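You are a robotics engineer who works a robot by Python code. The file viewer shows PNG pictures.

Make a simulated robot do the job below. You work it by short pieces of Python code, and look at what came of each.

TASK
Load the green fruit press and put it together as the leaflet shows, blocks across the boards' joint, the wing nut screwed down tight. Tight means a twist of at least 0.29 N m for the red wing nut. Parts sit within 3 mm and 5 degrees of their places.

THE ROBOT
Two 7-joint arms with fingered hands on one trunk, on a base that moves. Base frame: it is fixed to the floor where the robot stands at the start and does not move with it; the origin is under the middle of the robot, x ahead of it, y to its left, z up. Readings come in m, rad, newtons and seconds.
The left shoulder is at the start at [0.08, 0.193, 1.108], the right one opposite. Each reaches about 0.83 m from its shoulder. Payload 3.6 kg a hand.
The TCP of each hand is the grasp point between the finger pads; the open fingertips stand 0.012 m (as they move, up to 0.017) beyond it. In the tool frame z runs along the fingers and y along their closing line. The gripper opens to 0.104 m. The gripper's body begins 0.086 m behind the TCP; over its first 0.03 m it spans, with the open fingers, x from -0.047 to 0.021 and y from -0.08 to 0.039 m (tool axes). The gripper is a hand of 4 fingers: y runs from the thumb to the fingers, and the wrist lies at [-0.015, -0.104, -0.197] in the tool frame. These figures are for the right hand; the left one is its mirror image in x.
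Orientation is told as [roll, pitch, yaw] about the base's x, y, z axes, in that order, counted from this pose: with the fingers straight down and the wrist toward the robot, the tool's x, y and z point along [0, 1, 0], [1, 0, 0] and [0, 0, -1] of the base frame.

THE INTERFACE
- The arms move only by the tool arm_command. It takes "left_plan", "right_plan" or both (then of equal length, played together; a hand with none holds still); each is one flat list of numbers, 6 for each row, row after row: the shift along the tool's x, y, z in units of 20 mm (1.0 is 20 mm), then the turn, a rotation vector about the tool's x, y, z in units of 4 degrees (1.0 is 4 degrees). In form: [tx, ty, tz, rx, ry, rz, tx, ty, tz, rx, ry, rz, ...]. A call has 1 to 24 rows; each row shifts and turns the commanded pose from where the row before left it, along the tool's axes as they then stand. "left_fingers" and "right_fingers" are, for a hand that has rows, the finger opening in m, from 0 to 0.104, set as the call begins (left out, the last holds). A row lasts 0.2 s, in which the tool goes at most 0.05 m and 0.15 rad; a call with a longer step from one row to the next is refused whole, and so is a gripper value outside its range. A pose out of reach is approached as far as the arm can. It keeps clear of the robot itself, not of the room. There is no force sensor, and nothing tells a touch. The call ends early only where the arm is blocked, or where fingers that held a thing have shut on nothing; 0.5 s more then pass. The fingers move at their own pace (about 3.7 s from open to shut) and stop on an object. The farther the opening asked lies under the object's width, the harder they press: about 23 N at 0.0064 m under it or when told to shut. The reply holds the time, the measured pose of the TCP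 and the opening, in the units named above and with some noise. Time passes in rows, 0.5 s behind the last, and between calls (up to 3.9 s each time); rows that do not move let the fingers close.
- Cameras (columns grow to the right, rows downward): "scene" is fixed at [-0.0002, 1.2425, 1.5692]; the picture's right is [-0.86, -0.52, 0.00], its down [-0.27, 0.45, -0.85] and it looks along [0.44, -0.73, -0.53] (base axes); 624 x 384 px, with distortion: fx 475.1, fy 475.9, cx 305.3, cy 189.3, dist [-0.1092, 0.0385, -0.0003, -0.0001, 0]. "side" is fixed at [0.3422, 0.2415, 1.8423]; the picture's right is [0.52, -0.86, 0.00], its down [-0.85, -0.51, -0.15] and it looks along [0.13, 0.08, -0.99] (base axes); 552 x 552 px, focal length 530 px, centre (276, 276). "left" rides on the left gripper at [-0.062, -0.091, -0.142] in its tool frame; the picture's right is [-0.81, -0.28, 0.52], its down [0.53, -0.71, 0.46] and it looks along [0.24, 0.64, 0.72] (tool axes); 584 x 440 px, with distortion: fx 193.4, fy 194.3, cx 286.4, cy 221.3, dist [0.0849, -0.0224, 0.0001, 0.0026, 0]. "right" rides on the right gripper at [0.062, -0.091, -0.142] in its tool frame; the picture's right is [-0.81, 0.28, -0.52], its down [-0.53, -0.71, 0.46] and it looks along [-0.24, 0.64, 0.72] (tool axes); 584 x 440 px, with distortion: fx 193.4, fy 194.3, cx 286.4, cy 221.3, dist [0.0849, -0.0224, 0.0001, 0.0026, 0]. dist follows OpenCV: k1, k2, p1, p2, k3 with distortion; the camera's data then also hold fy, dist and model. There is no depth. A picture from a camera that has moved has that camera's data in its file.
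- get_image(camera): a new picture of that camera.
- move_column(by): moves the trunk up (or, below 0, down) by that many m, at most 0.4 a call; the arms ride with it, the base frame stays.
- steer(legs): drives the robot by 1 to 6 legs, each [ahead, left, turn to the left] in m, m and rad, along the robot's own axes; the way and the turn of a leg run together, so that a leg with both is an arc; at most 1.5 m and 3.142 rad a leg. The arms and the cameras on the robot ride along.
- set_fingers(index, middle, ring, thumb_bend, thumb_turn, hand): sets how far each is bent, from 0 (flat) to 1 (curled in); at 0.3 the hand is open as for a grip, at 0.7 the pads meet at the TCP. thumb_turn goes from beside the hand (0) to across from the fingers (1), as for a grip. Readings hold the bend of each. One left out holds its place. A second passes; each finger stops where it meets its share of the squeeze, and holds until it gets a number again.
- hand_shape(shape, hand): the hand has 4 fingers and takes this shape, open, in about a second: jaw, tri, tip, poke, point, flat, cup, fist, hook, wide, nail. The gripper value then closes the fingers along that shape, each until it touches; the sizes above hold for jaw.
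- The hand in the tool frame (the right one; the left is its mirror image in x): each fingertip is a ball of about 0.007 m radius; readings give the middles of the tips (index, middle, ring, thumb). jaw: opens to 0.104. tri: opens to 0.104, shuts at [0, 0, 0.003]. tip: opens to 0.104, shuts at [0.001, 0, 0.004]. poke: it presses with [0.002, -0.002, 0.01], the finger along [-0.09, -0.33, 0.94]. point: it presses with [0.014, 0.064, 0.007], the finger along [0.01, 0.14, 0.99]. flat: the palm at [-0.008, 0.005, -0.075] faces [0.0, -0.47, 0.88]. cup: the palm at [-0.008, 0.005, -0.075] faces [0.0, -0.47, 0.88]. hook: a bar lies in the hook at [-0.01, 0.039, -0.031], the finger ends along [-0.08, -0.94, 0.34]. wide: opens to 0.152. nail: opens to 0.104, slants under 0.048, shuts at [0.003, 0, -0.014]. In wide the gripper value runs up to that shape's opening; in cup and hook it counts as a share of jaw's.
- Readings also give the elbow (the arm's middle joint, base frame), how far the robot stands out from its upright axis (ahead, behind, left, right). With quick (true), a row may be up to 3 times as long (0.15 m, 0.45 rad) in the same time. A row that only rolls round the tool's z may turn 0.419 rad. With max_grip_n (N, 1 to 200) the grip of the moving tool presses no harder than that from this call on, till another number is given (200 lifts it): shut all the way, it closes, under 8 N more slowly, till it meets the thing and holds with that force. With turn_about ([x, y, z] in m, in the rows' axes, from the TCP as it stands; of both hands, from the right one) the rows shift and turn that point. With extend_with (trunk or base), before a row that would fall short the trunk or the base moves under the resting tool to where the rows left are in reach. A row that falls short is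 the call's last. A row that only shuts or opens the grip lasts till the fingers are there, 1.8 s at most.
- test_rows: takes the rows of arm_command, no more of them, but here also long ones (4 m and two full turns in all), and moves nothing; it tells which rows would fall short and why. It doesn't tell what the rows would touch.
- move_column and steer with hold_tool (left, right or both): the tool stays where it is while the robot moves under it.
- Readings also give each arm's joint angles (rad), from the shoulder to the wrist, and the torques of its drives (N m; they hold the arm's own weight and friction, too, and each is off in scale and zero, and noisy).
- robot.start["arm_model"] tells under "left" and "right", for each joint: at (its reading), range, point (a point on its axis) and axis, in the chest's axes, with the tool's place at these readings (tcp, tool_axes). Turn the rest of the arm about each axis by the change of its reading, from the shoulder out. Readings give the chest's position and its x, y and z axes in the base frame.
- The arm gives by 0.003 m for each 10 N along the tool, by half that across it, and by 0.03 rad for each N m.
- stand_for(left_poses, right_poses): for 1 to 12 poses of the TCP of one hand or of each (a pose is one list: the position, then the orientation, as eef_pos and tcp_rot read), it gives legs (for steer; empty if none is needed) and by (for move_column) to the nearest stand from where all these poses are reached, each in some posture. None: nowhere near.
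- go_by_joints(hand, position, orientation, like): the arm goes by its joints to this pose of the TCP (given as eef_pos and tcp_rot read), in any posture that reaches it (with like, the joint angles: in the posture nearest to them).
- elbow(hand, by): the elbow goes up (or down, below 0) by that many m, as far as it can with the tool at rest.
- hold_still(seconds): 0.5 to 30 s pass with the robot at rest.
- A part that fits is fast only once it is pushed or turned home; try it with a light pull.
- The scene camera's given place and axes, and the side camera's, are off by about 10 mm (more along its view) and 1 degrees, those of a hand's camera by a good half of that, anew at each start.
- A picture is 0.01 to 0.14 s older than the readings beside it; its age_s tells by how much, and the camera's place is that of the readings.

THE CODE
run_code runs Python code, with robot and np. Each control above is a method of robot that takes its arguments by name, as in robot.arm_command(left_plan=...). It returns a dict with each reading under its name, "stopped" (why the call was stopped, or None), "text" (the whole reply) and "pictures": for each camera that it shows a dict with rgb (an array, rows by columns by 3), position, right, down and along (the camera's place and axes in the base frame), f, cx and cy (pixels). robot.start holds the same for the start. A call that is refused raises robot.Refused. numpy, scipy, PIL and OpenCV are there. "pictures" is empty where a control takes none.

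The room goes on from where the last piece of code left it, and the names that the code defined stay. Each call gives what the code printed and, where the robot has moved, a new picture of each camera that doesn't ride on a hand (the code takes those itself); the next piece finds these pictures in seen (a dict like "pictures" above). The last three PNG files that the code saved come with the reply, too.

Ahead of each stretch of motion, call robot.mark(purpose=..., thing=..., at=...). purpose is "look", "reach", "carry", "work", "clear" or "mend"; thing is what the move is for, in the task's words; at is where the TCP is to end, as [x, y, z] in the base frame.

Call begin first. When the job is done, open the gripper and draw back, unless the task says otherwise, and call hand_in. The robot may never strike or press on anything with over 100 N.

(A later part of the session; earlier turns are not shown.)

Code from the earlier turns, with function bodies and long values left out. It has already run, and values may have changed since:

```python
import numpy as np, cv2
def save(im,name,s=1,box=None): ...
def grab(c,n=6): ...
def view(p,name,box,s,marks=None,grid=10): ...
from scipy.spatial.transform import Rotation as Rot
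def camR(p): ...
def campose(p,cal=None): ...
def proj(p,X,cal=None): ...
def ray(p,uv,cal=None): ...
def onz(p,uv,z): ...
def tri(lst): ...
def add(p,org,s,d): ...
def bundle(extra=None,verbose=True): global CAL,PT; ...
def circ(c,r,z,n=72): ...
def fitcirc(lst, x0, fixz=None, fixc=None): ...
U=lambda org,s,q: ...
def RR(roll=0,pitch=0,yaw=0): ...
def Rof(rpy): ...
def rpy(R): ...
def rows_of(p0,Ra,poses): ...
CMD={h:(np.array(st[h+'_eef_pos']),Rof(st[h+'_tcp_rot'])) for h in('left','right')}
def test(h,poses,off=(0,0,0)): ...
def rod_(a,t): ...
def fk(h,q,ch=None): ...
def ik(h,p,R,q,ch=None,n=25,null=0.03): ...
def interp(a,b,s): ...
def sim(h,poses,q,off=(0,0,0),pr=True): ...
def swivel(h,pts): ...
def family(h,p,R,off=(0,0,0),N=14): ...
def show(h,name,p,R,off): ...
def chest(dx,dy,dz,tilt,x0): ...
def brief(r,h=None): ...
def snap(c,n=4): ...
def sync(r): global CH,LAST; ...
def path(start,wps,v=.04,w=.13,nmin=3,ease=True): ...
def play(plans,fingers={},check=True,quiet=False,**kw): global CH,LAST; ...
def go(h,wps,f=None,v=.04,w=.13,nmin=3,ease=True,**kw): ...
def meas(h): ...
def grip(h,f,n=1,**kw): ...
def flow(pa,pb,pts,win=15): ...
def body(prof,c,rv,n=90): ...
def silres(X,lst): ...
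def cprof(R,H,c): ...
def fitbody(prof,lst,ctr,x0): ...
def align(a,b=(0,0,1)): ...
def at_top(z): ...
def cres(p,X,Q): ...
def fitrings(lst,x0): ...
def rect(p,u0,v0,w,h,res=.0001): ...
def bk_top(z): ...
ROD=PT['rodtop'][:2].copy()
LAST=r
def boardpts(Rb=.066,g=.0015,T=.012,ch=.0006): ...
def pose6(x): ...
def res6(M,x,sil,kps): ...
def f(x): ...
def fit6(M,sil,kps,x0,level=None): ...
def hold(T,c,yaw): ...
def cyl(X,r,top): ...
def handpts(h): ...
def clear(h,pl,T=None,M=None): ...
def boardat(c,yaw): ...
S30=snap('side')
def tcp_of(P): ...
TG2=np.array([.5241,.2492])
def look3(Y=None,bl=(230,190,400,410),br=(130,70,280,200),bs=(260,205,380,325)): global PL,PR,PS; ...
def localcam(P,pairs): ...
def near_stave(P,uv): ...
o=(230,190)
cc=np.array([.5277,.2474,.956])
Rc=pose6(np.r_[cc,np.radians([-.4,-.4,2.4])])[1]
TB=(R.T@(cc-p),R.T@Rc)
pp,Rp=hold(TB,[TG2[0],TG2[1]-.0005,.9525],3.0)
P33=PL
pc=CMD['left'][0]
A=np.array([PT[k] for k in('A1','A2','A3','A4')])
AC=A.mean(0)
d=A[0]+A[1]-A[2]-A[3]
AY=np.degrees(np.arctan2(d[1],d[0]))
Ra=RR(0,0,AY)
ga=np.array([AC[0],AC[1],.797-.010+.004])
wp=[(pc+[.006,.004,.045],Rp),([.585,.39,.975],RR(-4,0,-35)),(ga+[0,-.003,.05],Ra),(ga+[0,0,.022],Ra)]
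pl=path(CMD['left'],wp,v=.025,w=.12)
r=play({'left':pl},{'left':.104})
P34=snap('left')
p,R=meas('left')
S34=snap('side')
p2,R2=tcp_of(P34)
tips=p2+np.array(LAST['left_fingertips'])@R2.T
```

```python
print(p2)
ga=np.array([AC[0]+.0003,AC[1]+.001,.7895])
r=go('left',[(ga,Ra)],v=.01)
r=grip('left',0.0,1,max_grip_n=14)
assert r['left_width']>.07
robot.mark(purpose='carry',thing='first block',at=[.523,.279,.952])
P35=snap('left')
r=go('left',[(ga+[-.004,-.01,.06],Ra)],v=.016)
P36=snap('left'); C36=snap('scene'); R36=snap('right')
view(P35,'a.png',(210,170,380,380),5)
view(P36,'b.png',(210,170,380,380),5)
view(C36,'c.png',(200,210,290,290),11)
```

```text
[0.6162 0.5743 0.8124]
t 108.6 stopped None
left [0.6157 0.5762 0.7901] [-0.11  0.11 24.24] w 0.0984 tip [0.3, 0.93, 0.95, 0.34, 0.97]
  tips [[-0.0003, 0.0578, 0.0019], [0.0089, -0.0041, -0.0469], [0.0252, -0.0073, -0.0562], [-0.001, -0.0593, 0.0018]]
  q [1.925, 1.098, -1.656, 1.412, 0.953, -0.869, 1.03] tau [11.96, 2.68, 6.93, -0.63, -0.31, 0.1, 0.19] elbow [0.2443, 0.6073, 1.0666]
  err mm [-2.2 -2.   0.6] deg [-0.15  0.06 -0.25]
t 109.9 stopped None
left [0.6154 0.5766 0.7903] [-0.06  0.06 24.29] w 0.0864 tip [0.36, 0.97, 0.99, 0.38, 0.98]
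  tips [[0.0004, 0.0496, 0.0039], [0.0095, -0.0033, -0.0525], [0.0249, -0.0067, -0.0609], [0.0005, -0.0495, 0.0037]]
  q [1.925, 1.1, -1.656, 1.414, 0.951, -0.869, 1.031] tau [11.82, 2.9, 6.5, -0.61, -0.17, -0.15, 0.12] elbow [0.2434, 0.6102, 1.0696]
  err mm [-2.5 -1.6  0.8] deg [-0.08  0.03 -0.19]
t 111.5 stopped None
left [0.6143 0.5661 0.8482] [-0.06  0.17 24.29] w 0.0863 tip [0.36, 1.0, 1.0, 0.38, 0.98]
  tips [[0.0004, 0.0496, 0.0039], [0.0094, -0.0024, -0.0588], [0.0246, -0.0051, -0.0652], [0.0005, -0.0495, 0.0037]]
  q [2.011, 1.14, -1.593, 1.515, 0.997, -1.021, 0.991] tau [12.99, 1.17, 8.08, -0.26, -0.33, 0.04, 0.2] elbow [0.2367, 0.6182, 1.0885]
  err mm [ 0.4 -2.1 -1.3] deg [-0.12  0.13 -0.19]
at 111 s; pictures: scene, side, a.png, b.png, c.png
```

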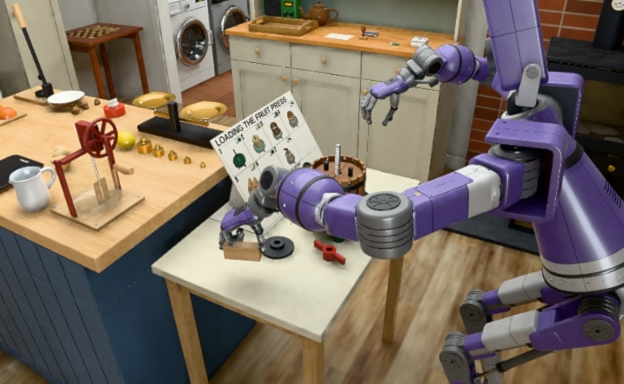

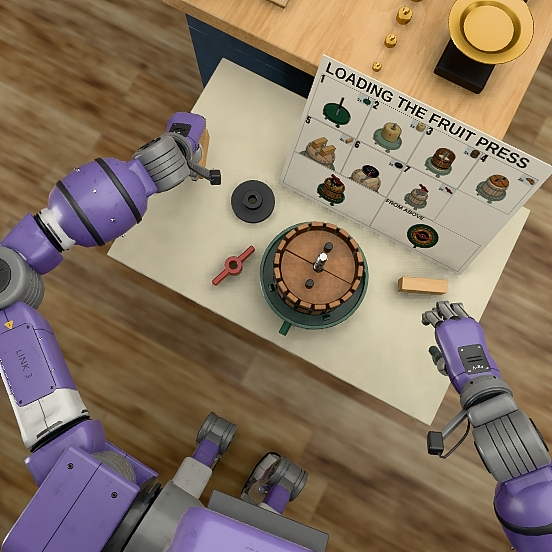

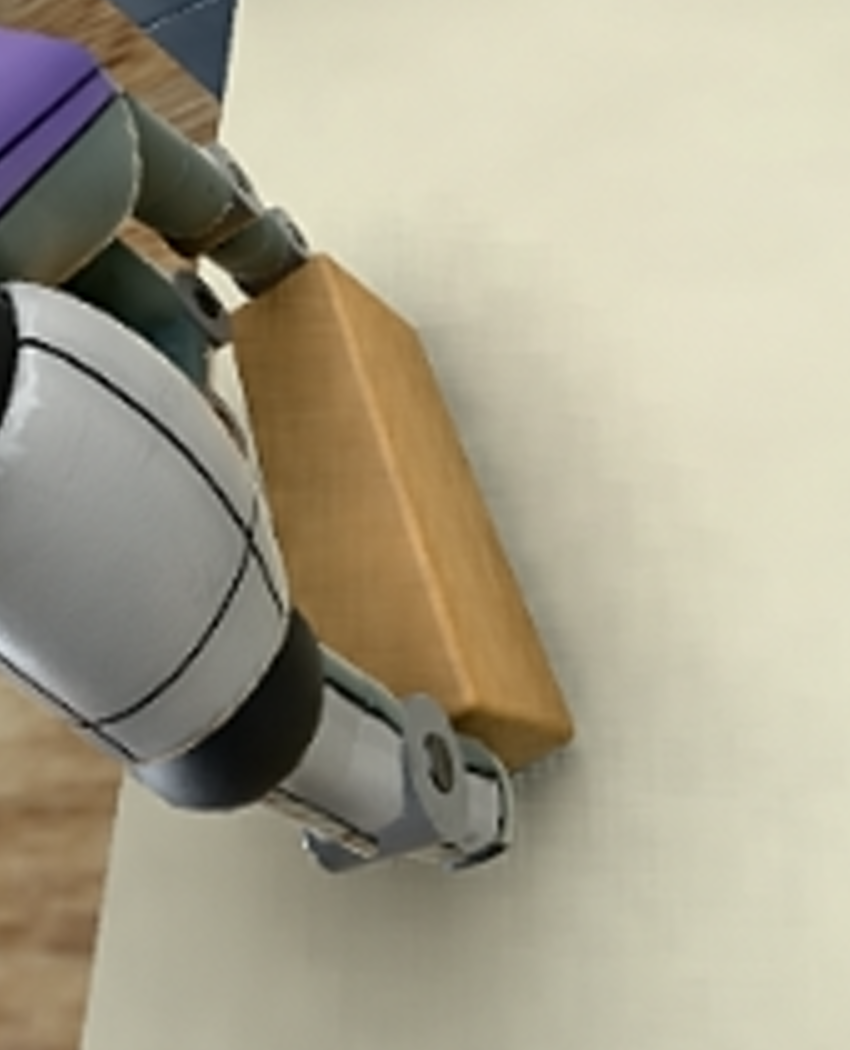

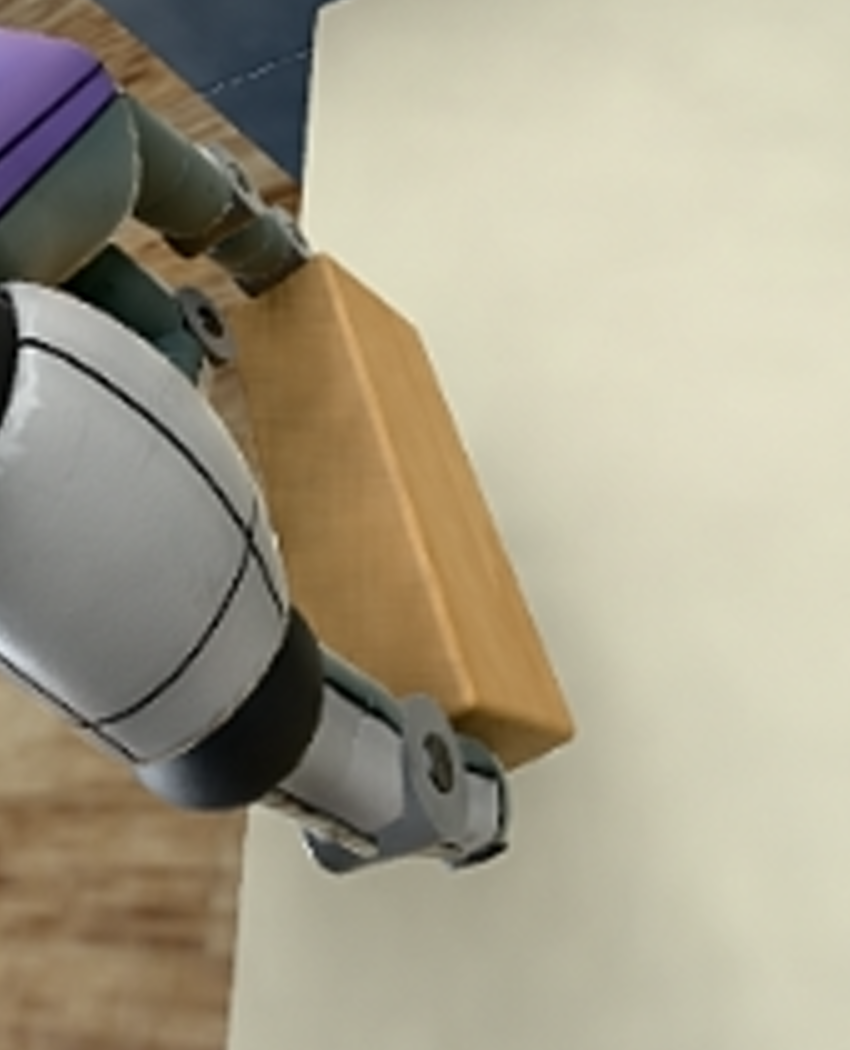

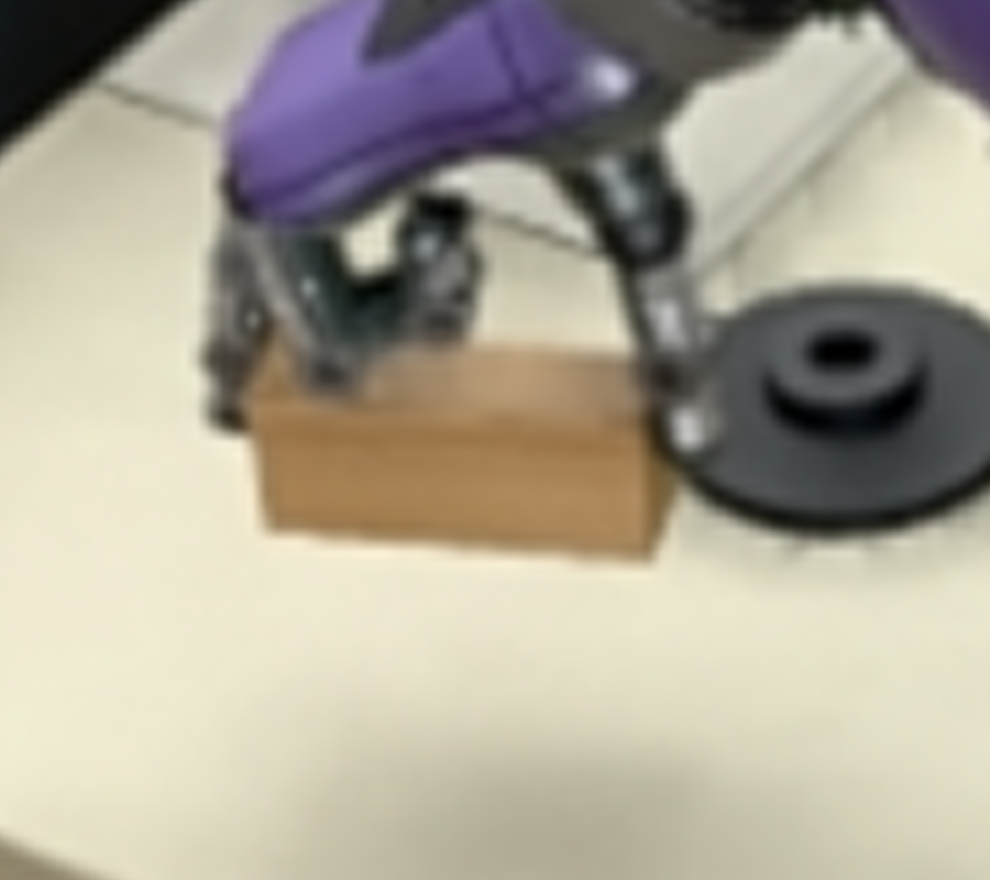

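```python
import inspect
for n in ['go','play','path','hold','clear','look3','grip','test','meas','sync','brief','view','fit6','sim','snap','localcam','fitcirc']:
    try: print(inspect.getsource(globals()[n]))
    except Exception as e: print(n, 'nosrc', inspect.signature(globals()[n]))
print(CMD, meas('left'))
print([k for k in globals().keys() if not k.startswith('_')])
```

```text
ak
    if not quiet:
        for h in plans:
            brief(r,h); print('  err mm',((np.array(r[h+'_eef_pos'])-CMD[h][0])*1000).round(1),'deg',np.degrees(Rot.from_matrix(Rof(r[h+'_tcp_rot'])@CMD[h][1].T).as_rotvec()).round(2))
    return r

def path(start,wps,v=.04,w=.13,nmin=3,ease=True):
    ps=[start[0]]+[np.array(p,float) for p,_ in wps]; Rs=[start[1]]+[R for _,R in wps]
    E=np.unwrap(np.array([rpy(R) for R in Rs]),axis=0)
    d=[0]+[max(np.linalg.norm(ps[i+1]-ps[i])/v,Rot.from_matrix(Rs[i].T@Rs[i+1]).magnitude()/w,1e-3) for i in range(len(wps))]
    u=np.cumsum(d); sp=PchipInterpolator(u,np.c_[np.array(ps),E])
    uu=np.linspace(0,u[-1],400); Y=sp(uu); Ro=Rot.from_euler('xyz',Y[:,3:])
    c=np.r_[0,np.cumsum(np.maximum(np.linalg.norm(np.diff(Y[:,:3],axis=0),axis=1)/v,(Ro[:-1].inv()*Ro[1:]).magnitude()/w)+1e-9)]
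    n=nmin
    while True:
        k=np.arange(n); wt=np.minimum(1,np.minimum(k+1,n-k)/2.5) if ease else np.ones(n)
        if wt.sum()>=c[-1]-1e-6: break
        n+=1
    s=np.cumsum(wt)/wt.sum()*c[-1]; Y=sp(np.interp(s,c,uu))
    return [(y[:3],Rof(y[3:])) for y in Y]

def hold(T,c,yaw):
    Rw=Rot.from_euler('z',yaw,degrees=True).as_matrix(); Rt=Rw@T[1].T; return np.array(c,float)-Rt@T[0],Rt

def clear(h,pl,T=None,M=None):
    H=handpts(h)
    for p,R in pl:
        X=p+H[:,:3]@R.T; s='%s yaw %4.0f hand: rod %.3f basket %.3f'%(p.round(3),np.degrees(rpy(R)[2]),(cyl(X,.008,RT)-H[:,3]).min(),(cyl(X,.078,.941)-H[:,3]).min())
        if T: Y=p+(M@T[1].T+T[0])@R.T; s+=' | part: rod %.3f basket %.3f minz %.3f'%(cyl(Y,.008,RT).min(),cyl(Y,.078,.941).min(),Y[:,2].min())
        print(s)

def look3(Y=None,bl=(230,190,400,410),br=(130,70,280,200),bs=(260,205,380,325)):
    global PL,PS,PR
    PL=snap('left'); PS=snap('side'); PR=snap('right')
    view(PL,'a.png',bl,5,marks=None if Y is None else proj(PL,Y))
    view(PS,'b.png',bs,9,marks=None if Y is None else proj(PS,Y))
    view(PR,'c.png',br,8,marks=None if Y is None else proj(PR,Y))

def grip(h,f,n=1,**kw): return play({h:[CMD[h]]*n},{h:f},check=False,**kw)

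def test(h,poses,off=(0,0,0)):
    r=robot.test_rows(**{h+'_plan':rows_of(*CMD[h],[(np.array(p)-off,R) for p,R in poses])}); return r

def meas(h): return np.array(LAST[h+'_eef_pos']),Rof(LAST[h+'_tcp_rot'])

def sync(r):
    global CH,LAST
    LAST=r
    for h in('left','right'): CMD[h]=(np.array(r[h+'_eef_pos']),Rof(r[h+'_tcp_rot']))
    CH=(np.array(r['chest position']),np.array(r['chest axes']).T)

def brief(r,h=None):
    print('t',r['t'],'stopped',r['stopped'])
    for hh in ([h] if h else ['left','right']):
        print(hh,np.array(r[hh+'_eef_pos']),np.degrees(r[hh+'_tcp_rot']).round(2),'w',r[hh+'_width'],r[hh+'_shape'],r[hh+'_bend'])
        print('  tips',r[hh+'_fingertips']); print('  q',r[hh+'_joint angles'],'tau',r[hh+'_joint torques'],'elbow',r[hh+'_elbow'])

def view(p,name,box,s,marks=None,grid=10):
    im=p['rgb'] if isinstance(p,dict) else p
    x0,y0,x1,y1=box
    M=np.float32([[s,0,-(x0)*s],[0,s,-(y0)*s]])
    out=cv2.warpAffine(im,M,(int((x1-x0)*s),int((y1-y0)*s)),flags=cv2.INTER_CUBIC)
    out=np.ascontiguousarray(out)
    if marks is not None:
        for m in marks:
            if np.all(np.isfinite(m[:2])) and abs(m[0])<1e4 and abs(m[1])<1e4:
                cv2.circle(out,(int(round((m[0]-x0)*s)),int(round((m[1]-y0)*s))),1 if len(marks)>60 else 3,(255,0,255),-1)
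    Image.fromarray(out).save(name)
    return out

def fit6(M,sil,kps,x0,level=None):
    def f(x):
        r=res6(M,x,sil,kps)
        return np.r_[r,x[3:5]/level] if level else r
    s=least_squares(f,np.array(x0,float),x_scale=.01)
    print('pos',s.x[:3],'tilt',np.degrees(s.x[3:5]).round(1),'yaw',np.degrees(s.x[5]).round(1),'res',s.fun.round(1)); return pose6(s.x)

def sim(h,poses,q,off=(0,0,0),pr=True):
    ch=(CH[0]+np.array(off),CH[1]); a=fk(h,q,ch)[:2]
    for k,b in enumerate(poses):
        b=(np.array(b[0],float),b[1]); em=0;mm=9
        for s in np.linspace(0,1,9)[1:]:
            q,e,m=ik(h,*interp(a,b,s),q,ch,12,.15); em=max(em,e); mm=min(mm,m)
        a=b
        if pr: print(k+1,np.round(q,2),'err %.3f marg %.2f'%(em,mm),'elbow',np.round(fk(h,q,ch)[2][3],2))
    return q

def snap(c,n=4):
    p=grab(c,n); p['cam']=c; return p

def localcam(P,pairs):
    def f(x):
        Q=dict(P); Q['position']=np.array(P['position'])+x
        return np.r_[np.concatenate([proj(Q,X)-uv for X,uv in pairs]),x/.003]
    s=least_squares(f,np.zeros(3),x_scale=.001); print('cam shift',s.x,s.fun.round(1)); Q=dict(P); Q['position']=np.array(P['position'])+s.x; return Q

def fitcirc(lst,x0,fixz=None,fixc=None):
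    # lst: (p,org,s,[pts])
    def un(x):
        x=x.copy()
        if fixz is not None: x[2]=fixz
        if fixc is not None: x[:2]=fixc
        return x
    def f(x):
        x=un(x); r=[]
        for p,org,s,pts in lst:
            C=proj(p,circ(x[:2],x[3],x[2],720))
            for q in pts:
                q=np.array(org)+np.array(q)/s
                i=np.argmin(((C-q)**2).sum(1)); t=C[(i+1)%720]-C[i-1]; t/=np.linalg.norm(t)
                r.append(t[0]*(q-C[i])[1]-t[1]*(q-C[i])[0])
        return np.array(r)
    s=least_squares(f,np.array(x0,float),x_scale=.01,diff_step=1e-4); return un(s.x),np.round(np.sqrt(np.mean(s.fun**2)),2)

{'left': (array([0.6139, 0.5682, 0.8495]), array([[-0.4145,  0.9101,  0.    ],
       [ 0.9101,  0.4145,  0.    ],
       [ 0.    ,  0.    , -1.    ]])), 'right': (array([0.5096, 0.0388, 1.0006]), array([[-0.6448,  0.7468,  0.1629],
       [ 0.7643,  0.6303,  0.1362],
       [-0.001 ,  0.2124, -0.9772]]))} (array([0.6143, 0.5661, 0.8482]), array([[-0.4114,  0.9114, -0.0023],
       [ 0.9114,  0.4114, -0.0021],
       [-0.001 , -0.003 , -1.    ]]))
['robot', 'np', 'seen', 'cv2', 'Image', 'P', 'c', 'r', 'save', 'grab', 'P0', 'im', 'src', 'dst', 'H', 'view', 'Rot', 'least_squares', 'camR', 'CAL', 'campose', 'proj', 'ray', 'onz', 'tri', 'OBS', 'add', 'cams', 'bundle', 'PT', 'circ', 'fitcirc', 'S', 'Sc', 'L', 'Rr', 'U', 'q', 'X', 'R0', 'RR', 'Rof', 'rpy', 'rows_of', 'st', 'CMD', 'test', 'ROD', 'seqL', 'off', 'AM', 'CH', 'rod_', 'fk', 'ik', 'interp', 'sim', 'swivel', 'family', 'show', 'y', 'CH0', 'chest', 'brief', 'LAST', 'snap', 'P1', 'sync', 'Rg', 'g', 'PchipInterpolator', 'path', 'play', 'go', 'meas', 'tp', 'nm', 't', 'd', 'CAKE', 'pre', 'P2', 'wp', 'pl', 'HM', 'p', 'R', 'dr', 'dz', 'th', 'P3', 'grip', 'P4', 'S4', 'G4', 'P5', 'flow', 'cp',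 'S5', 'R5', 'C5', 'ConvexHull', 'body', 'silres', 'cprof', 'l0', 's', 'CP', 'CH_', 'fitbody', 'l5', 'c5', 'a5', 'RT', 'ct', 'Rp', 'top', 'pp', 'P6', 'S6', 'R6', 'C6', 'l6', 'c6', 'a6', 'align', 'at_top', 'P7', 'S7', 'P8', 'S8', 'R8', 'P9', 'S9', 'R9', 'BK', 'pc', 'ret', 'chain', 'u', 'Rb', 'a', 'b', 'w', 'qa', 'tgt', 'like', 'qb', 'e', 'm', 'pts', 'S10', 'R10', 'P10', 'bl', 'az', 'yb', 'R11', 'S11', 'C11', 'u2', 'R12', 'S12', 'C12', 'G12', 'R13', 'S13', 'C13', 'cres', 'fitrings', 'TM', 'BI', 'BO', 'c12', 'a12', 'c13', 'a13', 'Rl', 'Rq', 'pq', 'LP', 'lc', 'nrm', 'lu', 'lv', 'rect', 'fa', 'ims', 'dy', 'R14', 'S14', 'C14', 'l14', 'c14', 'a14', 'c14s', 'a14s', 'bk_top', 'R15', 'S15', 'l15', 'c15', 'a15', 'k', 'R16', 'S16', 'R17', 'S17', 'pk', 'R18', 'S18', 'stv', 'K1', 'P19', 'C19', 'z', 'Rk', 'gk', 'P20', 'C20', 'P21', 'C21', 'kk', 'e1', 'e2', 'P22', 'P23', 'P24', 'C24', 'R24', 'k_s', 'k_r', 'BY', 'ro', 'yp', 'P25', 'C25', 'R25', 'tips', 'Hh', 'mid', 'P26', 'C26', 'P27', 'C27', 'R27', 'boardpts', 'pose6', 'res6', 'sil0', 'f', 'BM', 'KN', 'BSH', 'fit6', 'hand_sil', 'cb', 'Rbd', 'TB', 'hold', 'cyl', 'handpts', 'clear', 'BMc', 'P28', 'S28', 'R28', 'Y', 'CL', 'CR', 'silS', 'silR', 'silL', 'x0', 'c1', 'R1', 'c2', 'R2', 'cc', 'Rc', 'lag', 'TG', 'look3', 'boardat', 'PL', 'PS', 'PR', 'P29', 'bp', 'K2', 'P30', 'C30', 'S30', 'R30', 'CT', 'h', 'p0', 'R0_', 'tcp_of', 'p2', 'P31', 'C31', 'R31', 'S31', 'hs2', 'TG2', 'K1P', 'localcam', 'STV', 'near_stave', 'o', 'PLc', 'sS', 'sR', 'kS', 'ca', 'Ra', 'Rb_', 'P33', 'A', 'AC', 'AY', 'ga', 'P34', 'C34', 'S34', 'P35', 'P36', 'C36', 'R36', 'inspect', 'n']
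at 111 s; pictures: none, as the robot has not moved
```

```python
P40=snap('left'); S40=snap('side'); C40=snap('scene'); R40=snap('right')
def blockpts():
    return np.array([[sx*.045,sy*.0125,z] for z in (0,-.04) for sx,sy in((1,1),(1,-1),(-1,-1),(-1,1))])
BP=blockpts()
pg=np.array([.6154,.5766,.7903]); Rg_=meas('left')[1]
cA=np.array([.6176,.5772,.797]); RA=Rot.from_euler('z',24.5,degrees=True).as_matrix()
TA=(Rg_.T@(cA-pg),Rg_.T@RA); print(TA)
p,R=meas('left'); Y=p+(BP@TA[1].T+TA[0])@R.T
view(P40,'a.png',(200,150,360,350),5,marks=proj(P40,Y))
uv=proj(S40,Y); c=uv.mean(0).round(); print(c); view(S40,'b.png',(c[0]-50,c[1]-50,c[0]+50,c[1]+50),9,marks=uv)
uv=proj(C40,Y); c=uv.mean(0).round(); print(c); view(C40,'c.png',(c[0]-50,c[1]-50,c[0]+50,c[1]+50),9,marks=uv)
print(A)
```

```text
(array([-0.0004,  0.0022, -0.0067]), array([[ 0.0036,  1.    , -0.001 ],
       [ 1.    , -0.0036, -0.003 ],
       [-0.003 , -0.001 , -1.    ]]))
[199. 152.]
[241. 251.]
[[0.653  0.6071 0.797 ]
 [0.6638 0.5844 0.7969]
 [0.582  0.5477 0.7971]
 [0.5716 0.5695 0.7972]]
at 111 s; pictures: a.png, b.png, c.png
```

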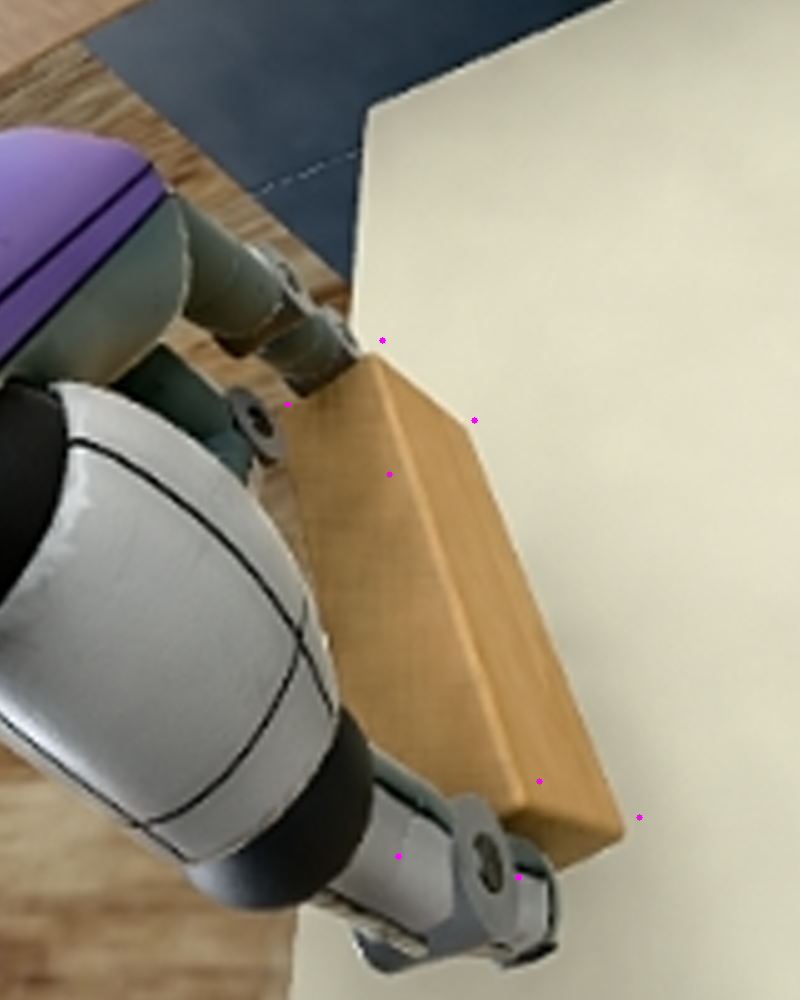

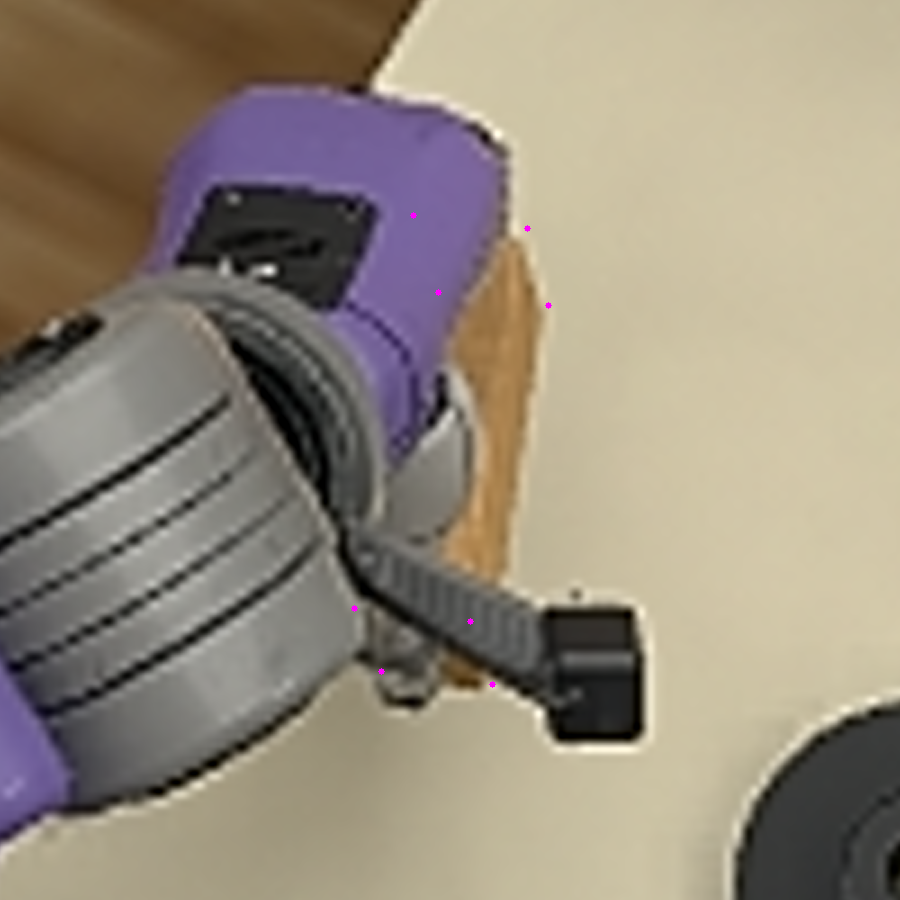

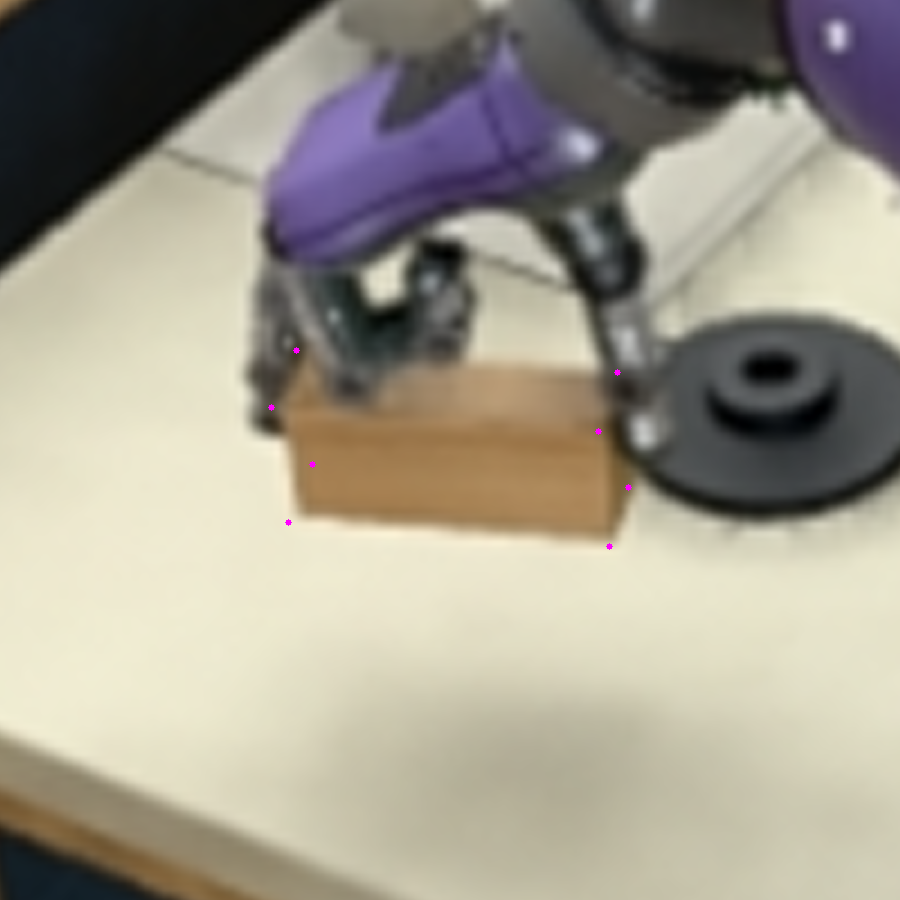

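```python
TA=(np.array([-.0002,0,-.0067]),np.array([[0,1,0],[1,0,0],[0,0,-1.]]))
TGA=np.array([.5233,.2790,.9595])
pf,Rf=hold(TA,TGA,2.9); print(pf,np.degrees(rpy(Rf)))
wps=[((.585,.47,.975),RR(0,0,16)),((.532,.315,1.005),RR(0,0,5)),(pf+[0,.002,.040],Rf),(pf+[0,0,.010],Rf)]
pl=path(CMD['left'],wps,v=.03)
BPd=np.array([[x,y,z] for x in np.linspace(-.045,.045,7) for y in(-.0125,.0125) for z in(0,-.04)])
clear('left',pl,TA,BPd)
sim('left',pl[::4]+[pl[-1]],np.array(LAST['left_joint angles']))
```

```text
[0.5233 0.2792 0.9528] [0.  0.  2.9]
[0.613 0.563 0.86 ] yaw   24 hand: rod 0.190 basket 0.132 | part: rod 0.281 basket 0.211 minz 0.827
[0.61  0.553 0.882] yaw   23 hand: rod 0.181 basket 0.133 | part: rod 0.271 basket 0.201 minz 0.849
[0.606 0.539 0.908] yaw   22 hand: rod 0.171 basket 0.138 | part: rod 0.257 basket 0.187 minz 0.874
[0.601 0.522 0.932] yaw   20 hand: rod 0.162 basket 0.145 | part: rod 0.240 basket 0.170 minz 0.899
[0.595 0.502 0.954] yaw   19 hand: rod 0.155 basket 0.153 | part: rod 0.221 basket 0.151 minz 0.920
[0.588 0.479 0.971] yaw   17 hand: rod 0.147 basket 0.134 | part: rod 0.198 basket 0.128 minz 0.938
[0.579 0.452 0.982] yaw   15 hand: rod 0.137 basket 0.112 | part: rod 0.172 basket 0.102 minz 0.948
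[0.57  0.425 0.99 ] yaw   13 hand: rod 0.129 basket 0.091 | part: rod 0.146 basket 0.077 minz 0.956
[0.56  0.397 0.996] yaw   11 hand: rod 0.125 basket 0.074 | part: rod 0.120 basket 0.054 minz 0.963
[0.55  0.37  1.001] yaw    9 hand: rod 0.101 basket 0.061 | part: rod 0.095 basket 0.036 minz 0.967
[0.54  0.341 1.004] yaw    7 hand: rod 0.078 basket 0.054 | part: rod 0.069 basket 0.030 minz 0.971
[0.531 0.313 1.005] yaw    5 hand: rod 0.059 basket 0.053 | part: rod 0.042 basket 0.031 minz 0.972
[0.524 0.285 0.997] yaw    3 hand: rod 0.045 basket 0.045 | part: rod 0.015 basket 0.023 minz 0.964
[0.523 0.279 0.975] yaw    3 hand: rod 0.028 basket 0.023 | part: rod 0.010 basket 0.000 minz 0.941
[0.523 0.279 0.963] yaw    3 hand: rod 0.023 basket 0.011 | part: rod 0.009 basket -0.011 minz 0.930
1 [ 1.98  1.15 -1.52  1.54  0.99 -1.07  0.97] err 0.000 marg 0.94 elbow [0.24 0.62 1.09]
2 [ 2.12  1.14 -1.41  1.73  1.07 -1.32  0.94] err 0.000 marg 0.69 elbow [0.24 0.62 1.11]
3 [ 2.21  1.04 -1.38  1.95  1.13 -1.49  1.07] err 0.000 marg 0.52 elbow [0.26 0.6  1.13]
4 [ 2.3   0.84 -1.47  2.09  1.16 -1.54  1.29] err 0.000 marg 0.42 elbow [0.31 0.56 1.15]
5 [ 2.28  0.84 -1.56  2.12  1.09 -1.47  1.35] err 0.000 marg 0.39 elbow [0.31 0.56 1.14]
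at 111 s; pictures: none, as the robot has not moved
```

```python
robot.mark(purpose='carry',thing='first block',at=[float(v) for v in pf])
r=play({'left':pl})
def blockat(c,yaw): return np.array(c)+BP@Rot.from_euler('z',yaw,degrees=True).as_matrix().T
p,R=meas('left'); Y=p+(BP@TA[1].T+TA[0])@R.T
look3(Y,bl=(200,150,400,370))
```

```text
t 114.8 stopped None
left [0.5221 0.277  0.9611] [-0.06  0.    2.92] w 0.0864 tip [0.36, 1.0, 1.0, 0.38, 0.98]
  tips [[0.0004, 0.0496, 0.0039], [0.0094, -0.0024, -0.0588], [0.0246, -0.0051, -0.0652], [-0.0013, -0.0506, 0.0025]]
  q [2.26, 0.827, -1.534, 2.117, 1.079, -1.489, 1.354] tau [12.31, -0.47, 7.36, -1.41, -0.6, -0.03, 0.21] elbow [0.3108, 0.5552, 1.1338]
  err mm [-1.2 -2.2 -1.7] deg [-0.06 -0.    0.02]
at 115 s; pictures: scene, side, a.png, b.png, c.png
```

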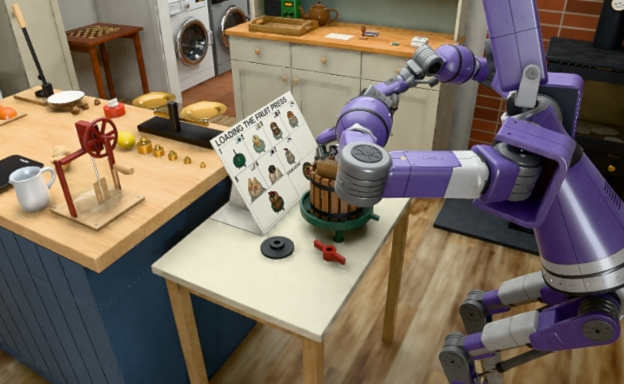

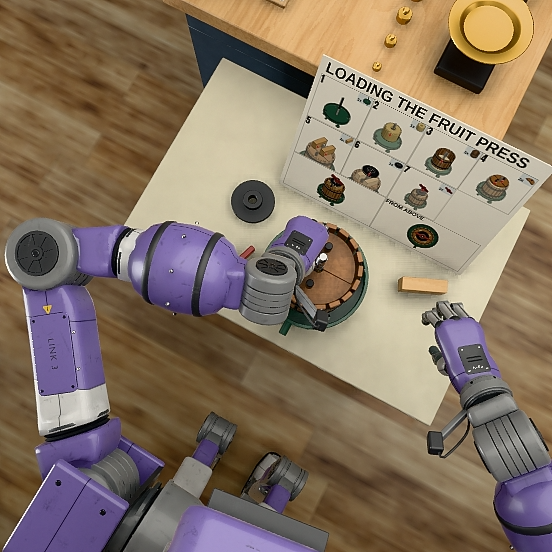

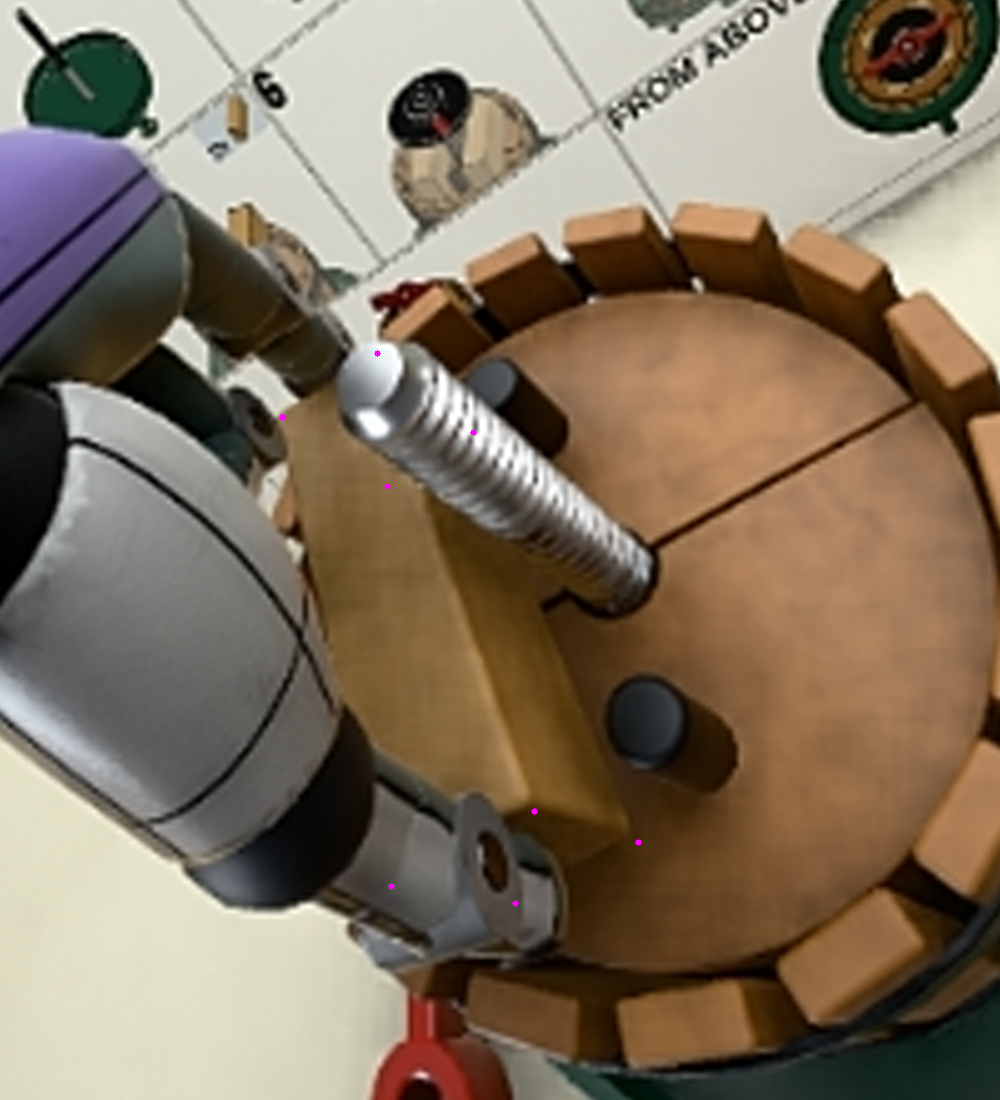

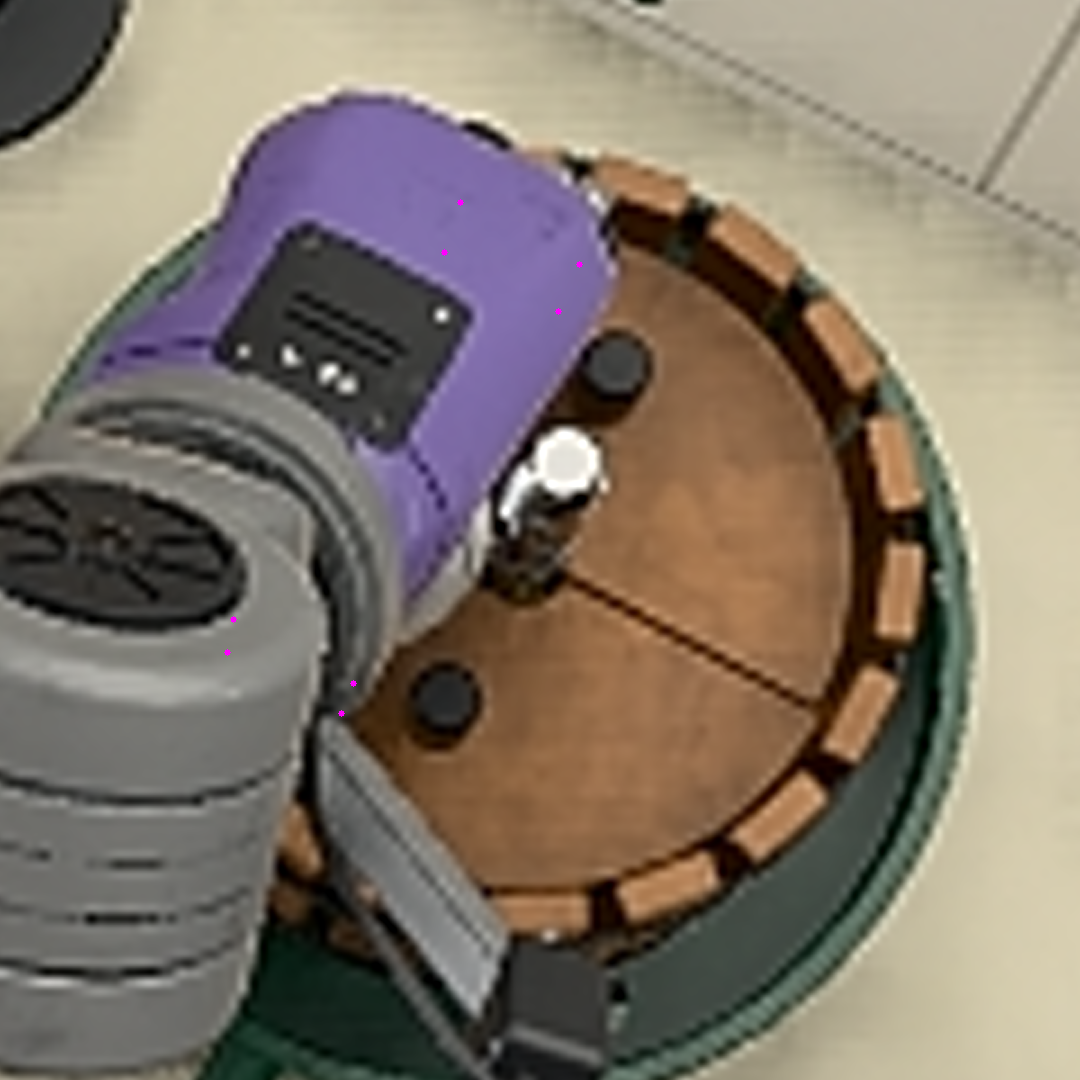

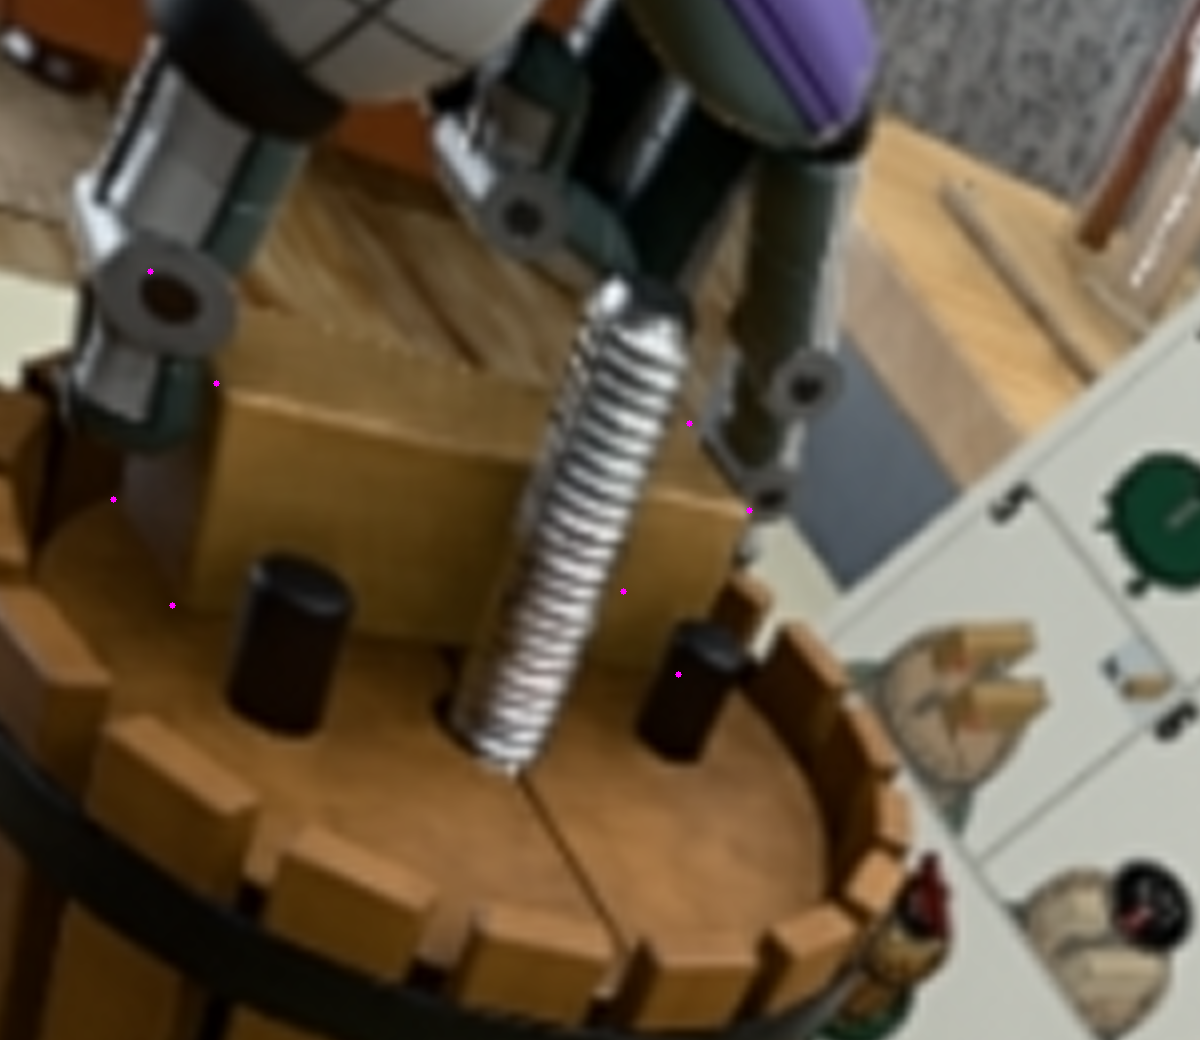

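```python
oL,sL,oR,sR_=(200,150),5,(130,70),8
def T2(a,b): return tri([(PL,U(oL,sL,a)),(PR,U(oR,sR_,b))])
for n,a,b in [('rod',(372,379),(646,298)),('knear',(648,720),(302,580)),('kfar',(493,382),(708,643)),('top nr',(523,808),(228,396)),('bot nr',(627,830),(187,612))]:
    print(n,T2(a,b))
print(Y)
print(onz(PR,U(oR,sR_,(745,513)),.9678), onz(PL,U(oL,sL,(376,354)),.9678), onz(PL,U(oL,sL,(281,412)),.9678), T2((376,354),(745,513)))
print('joint', [onz(PL,U(oL,sL,q),.920) for q in [(915,402),(660,545),(546,606)]],[onz(PR,U(oR,sR_,q),.920) for q in [(625,950),(522,775),(450,655)]])
```

```text
rod [0.5265 0.2507 1.0073]
knear [0.4884 0.2473 0.9476]
kfar [0.5612 0.252  0.9473]
top nr [0.4801 0.2647 0.9646]
bot nr [0.4807 0.2639 0.9255]
[[0.5664 0.2916 0.9678]
 [0.5677 0.2666 0.9678]
 [0.4778 0.262  0.9678]
 [0.4765 0.287  0.9678]
 [0.5664 0.2915 0.9278]
 [0.5677 0.2666 0.9278]
 [0.4778 0.262  0.9278]
 [0.4765 0.287  0.9278]]
[0.5662 0.2652 0.9678] [0.5676 0.267  0.9678] [0.5677 0.2916 0.9678] [0.5682 0.2675 0.9666]
joint [array([0.5297, 0.1846, 0.92  ]), array([0.5263, 0.239 , 0.92  ]), array([0.5255, 0.2662, 0.92  ])] [array([0.5291, 0.1958, 0.92  ]), array([0.5273, 0.2394, 0.92  ]), array([0.5258, 0.2711, 0.92  ])]
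at 115 s; pictures: none, as the robot has not moved
```

```python
p0=CMD['left'][0]
r=play({'left':[(p0+[.0006,.0014,-.003],RR(0,0,3.2)),(p0+[.0007,.0017,-.006],RR(0,0,3.3)),(p0+[.0007,.0017,-.008],RR(0,0,3.3))]},check=False)
Y=blockat(TGA+[.001,.001,0],2.9)
look3(Y,bl=(200,150,400,370))
```

```text
t 115.6 stopped None
left [0.5229 0.2788 0.956 ] [-0.06 -0.11  2.92] w 0.0863 tip [0.36, 1.0, 1.0, 0.38, 0.98]
  tips [[0.0004, 0.0496, 0.0039], [0.0094, -0.0024, -0.0588], [0.0246, -0.0051, -0.0652], [-0.0013, -0.0506, 0.0025]]
  q [2.248, 0.838, -1.538, 2.121, 1.065, -1.48, 1.353] tau [10.87, -0.01, 6.43, -1.09, -0.37, -0.11, 0.08] elbow [0.309, 0.5572, 1.1346]
  err mm [-1.1 -2.1  1.2] deg [-0.05 -0.12 -0.38]
at 116 s; pictures: scene, side, a.png, b.png, c.png
```

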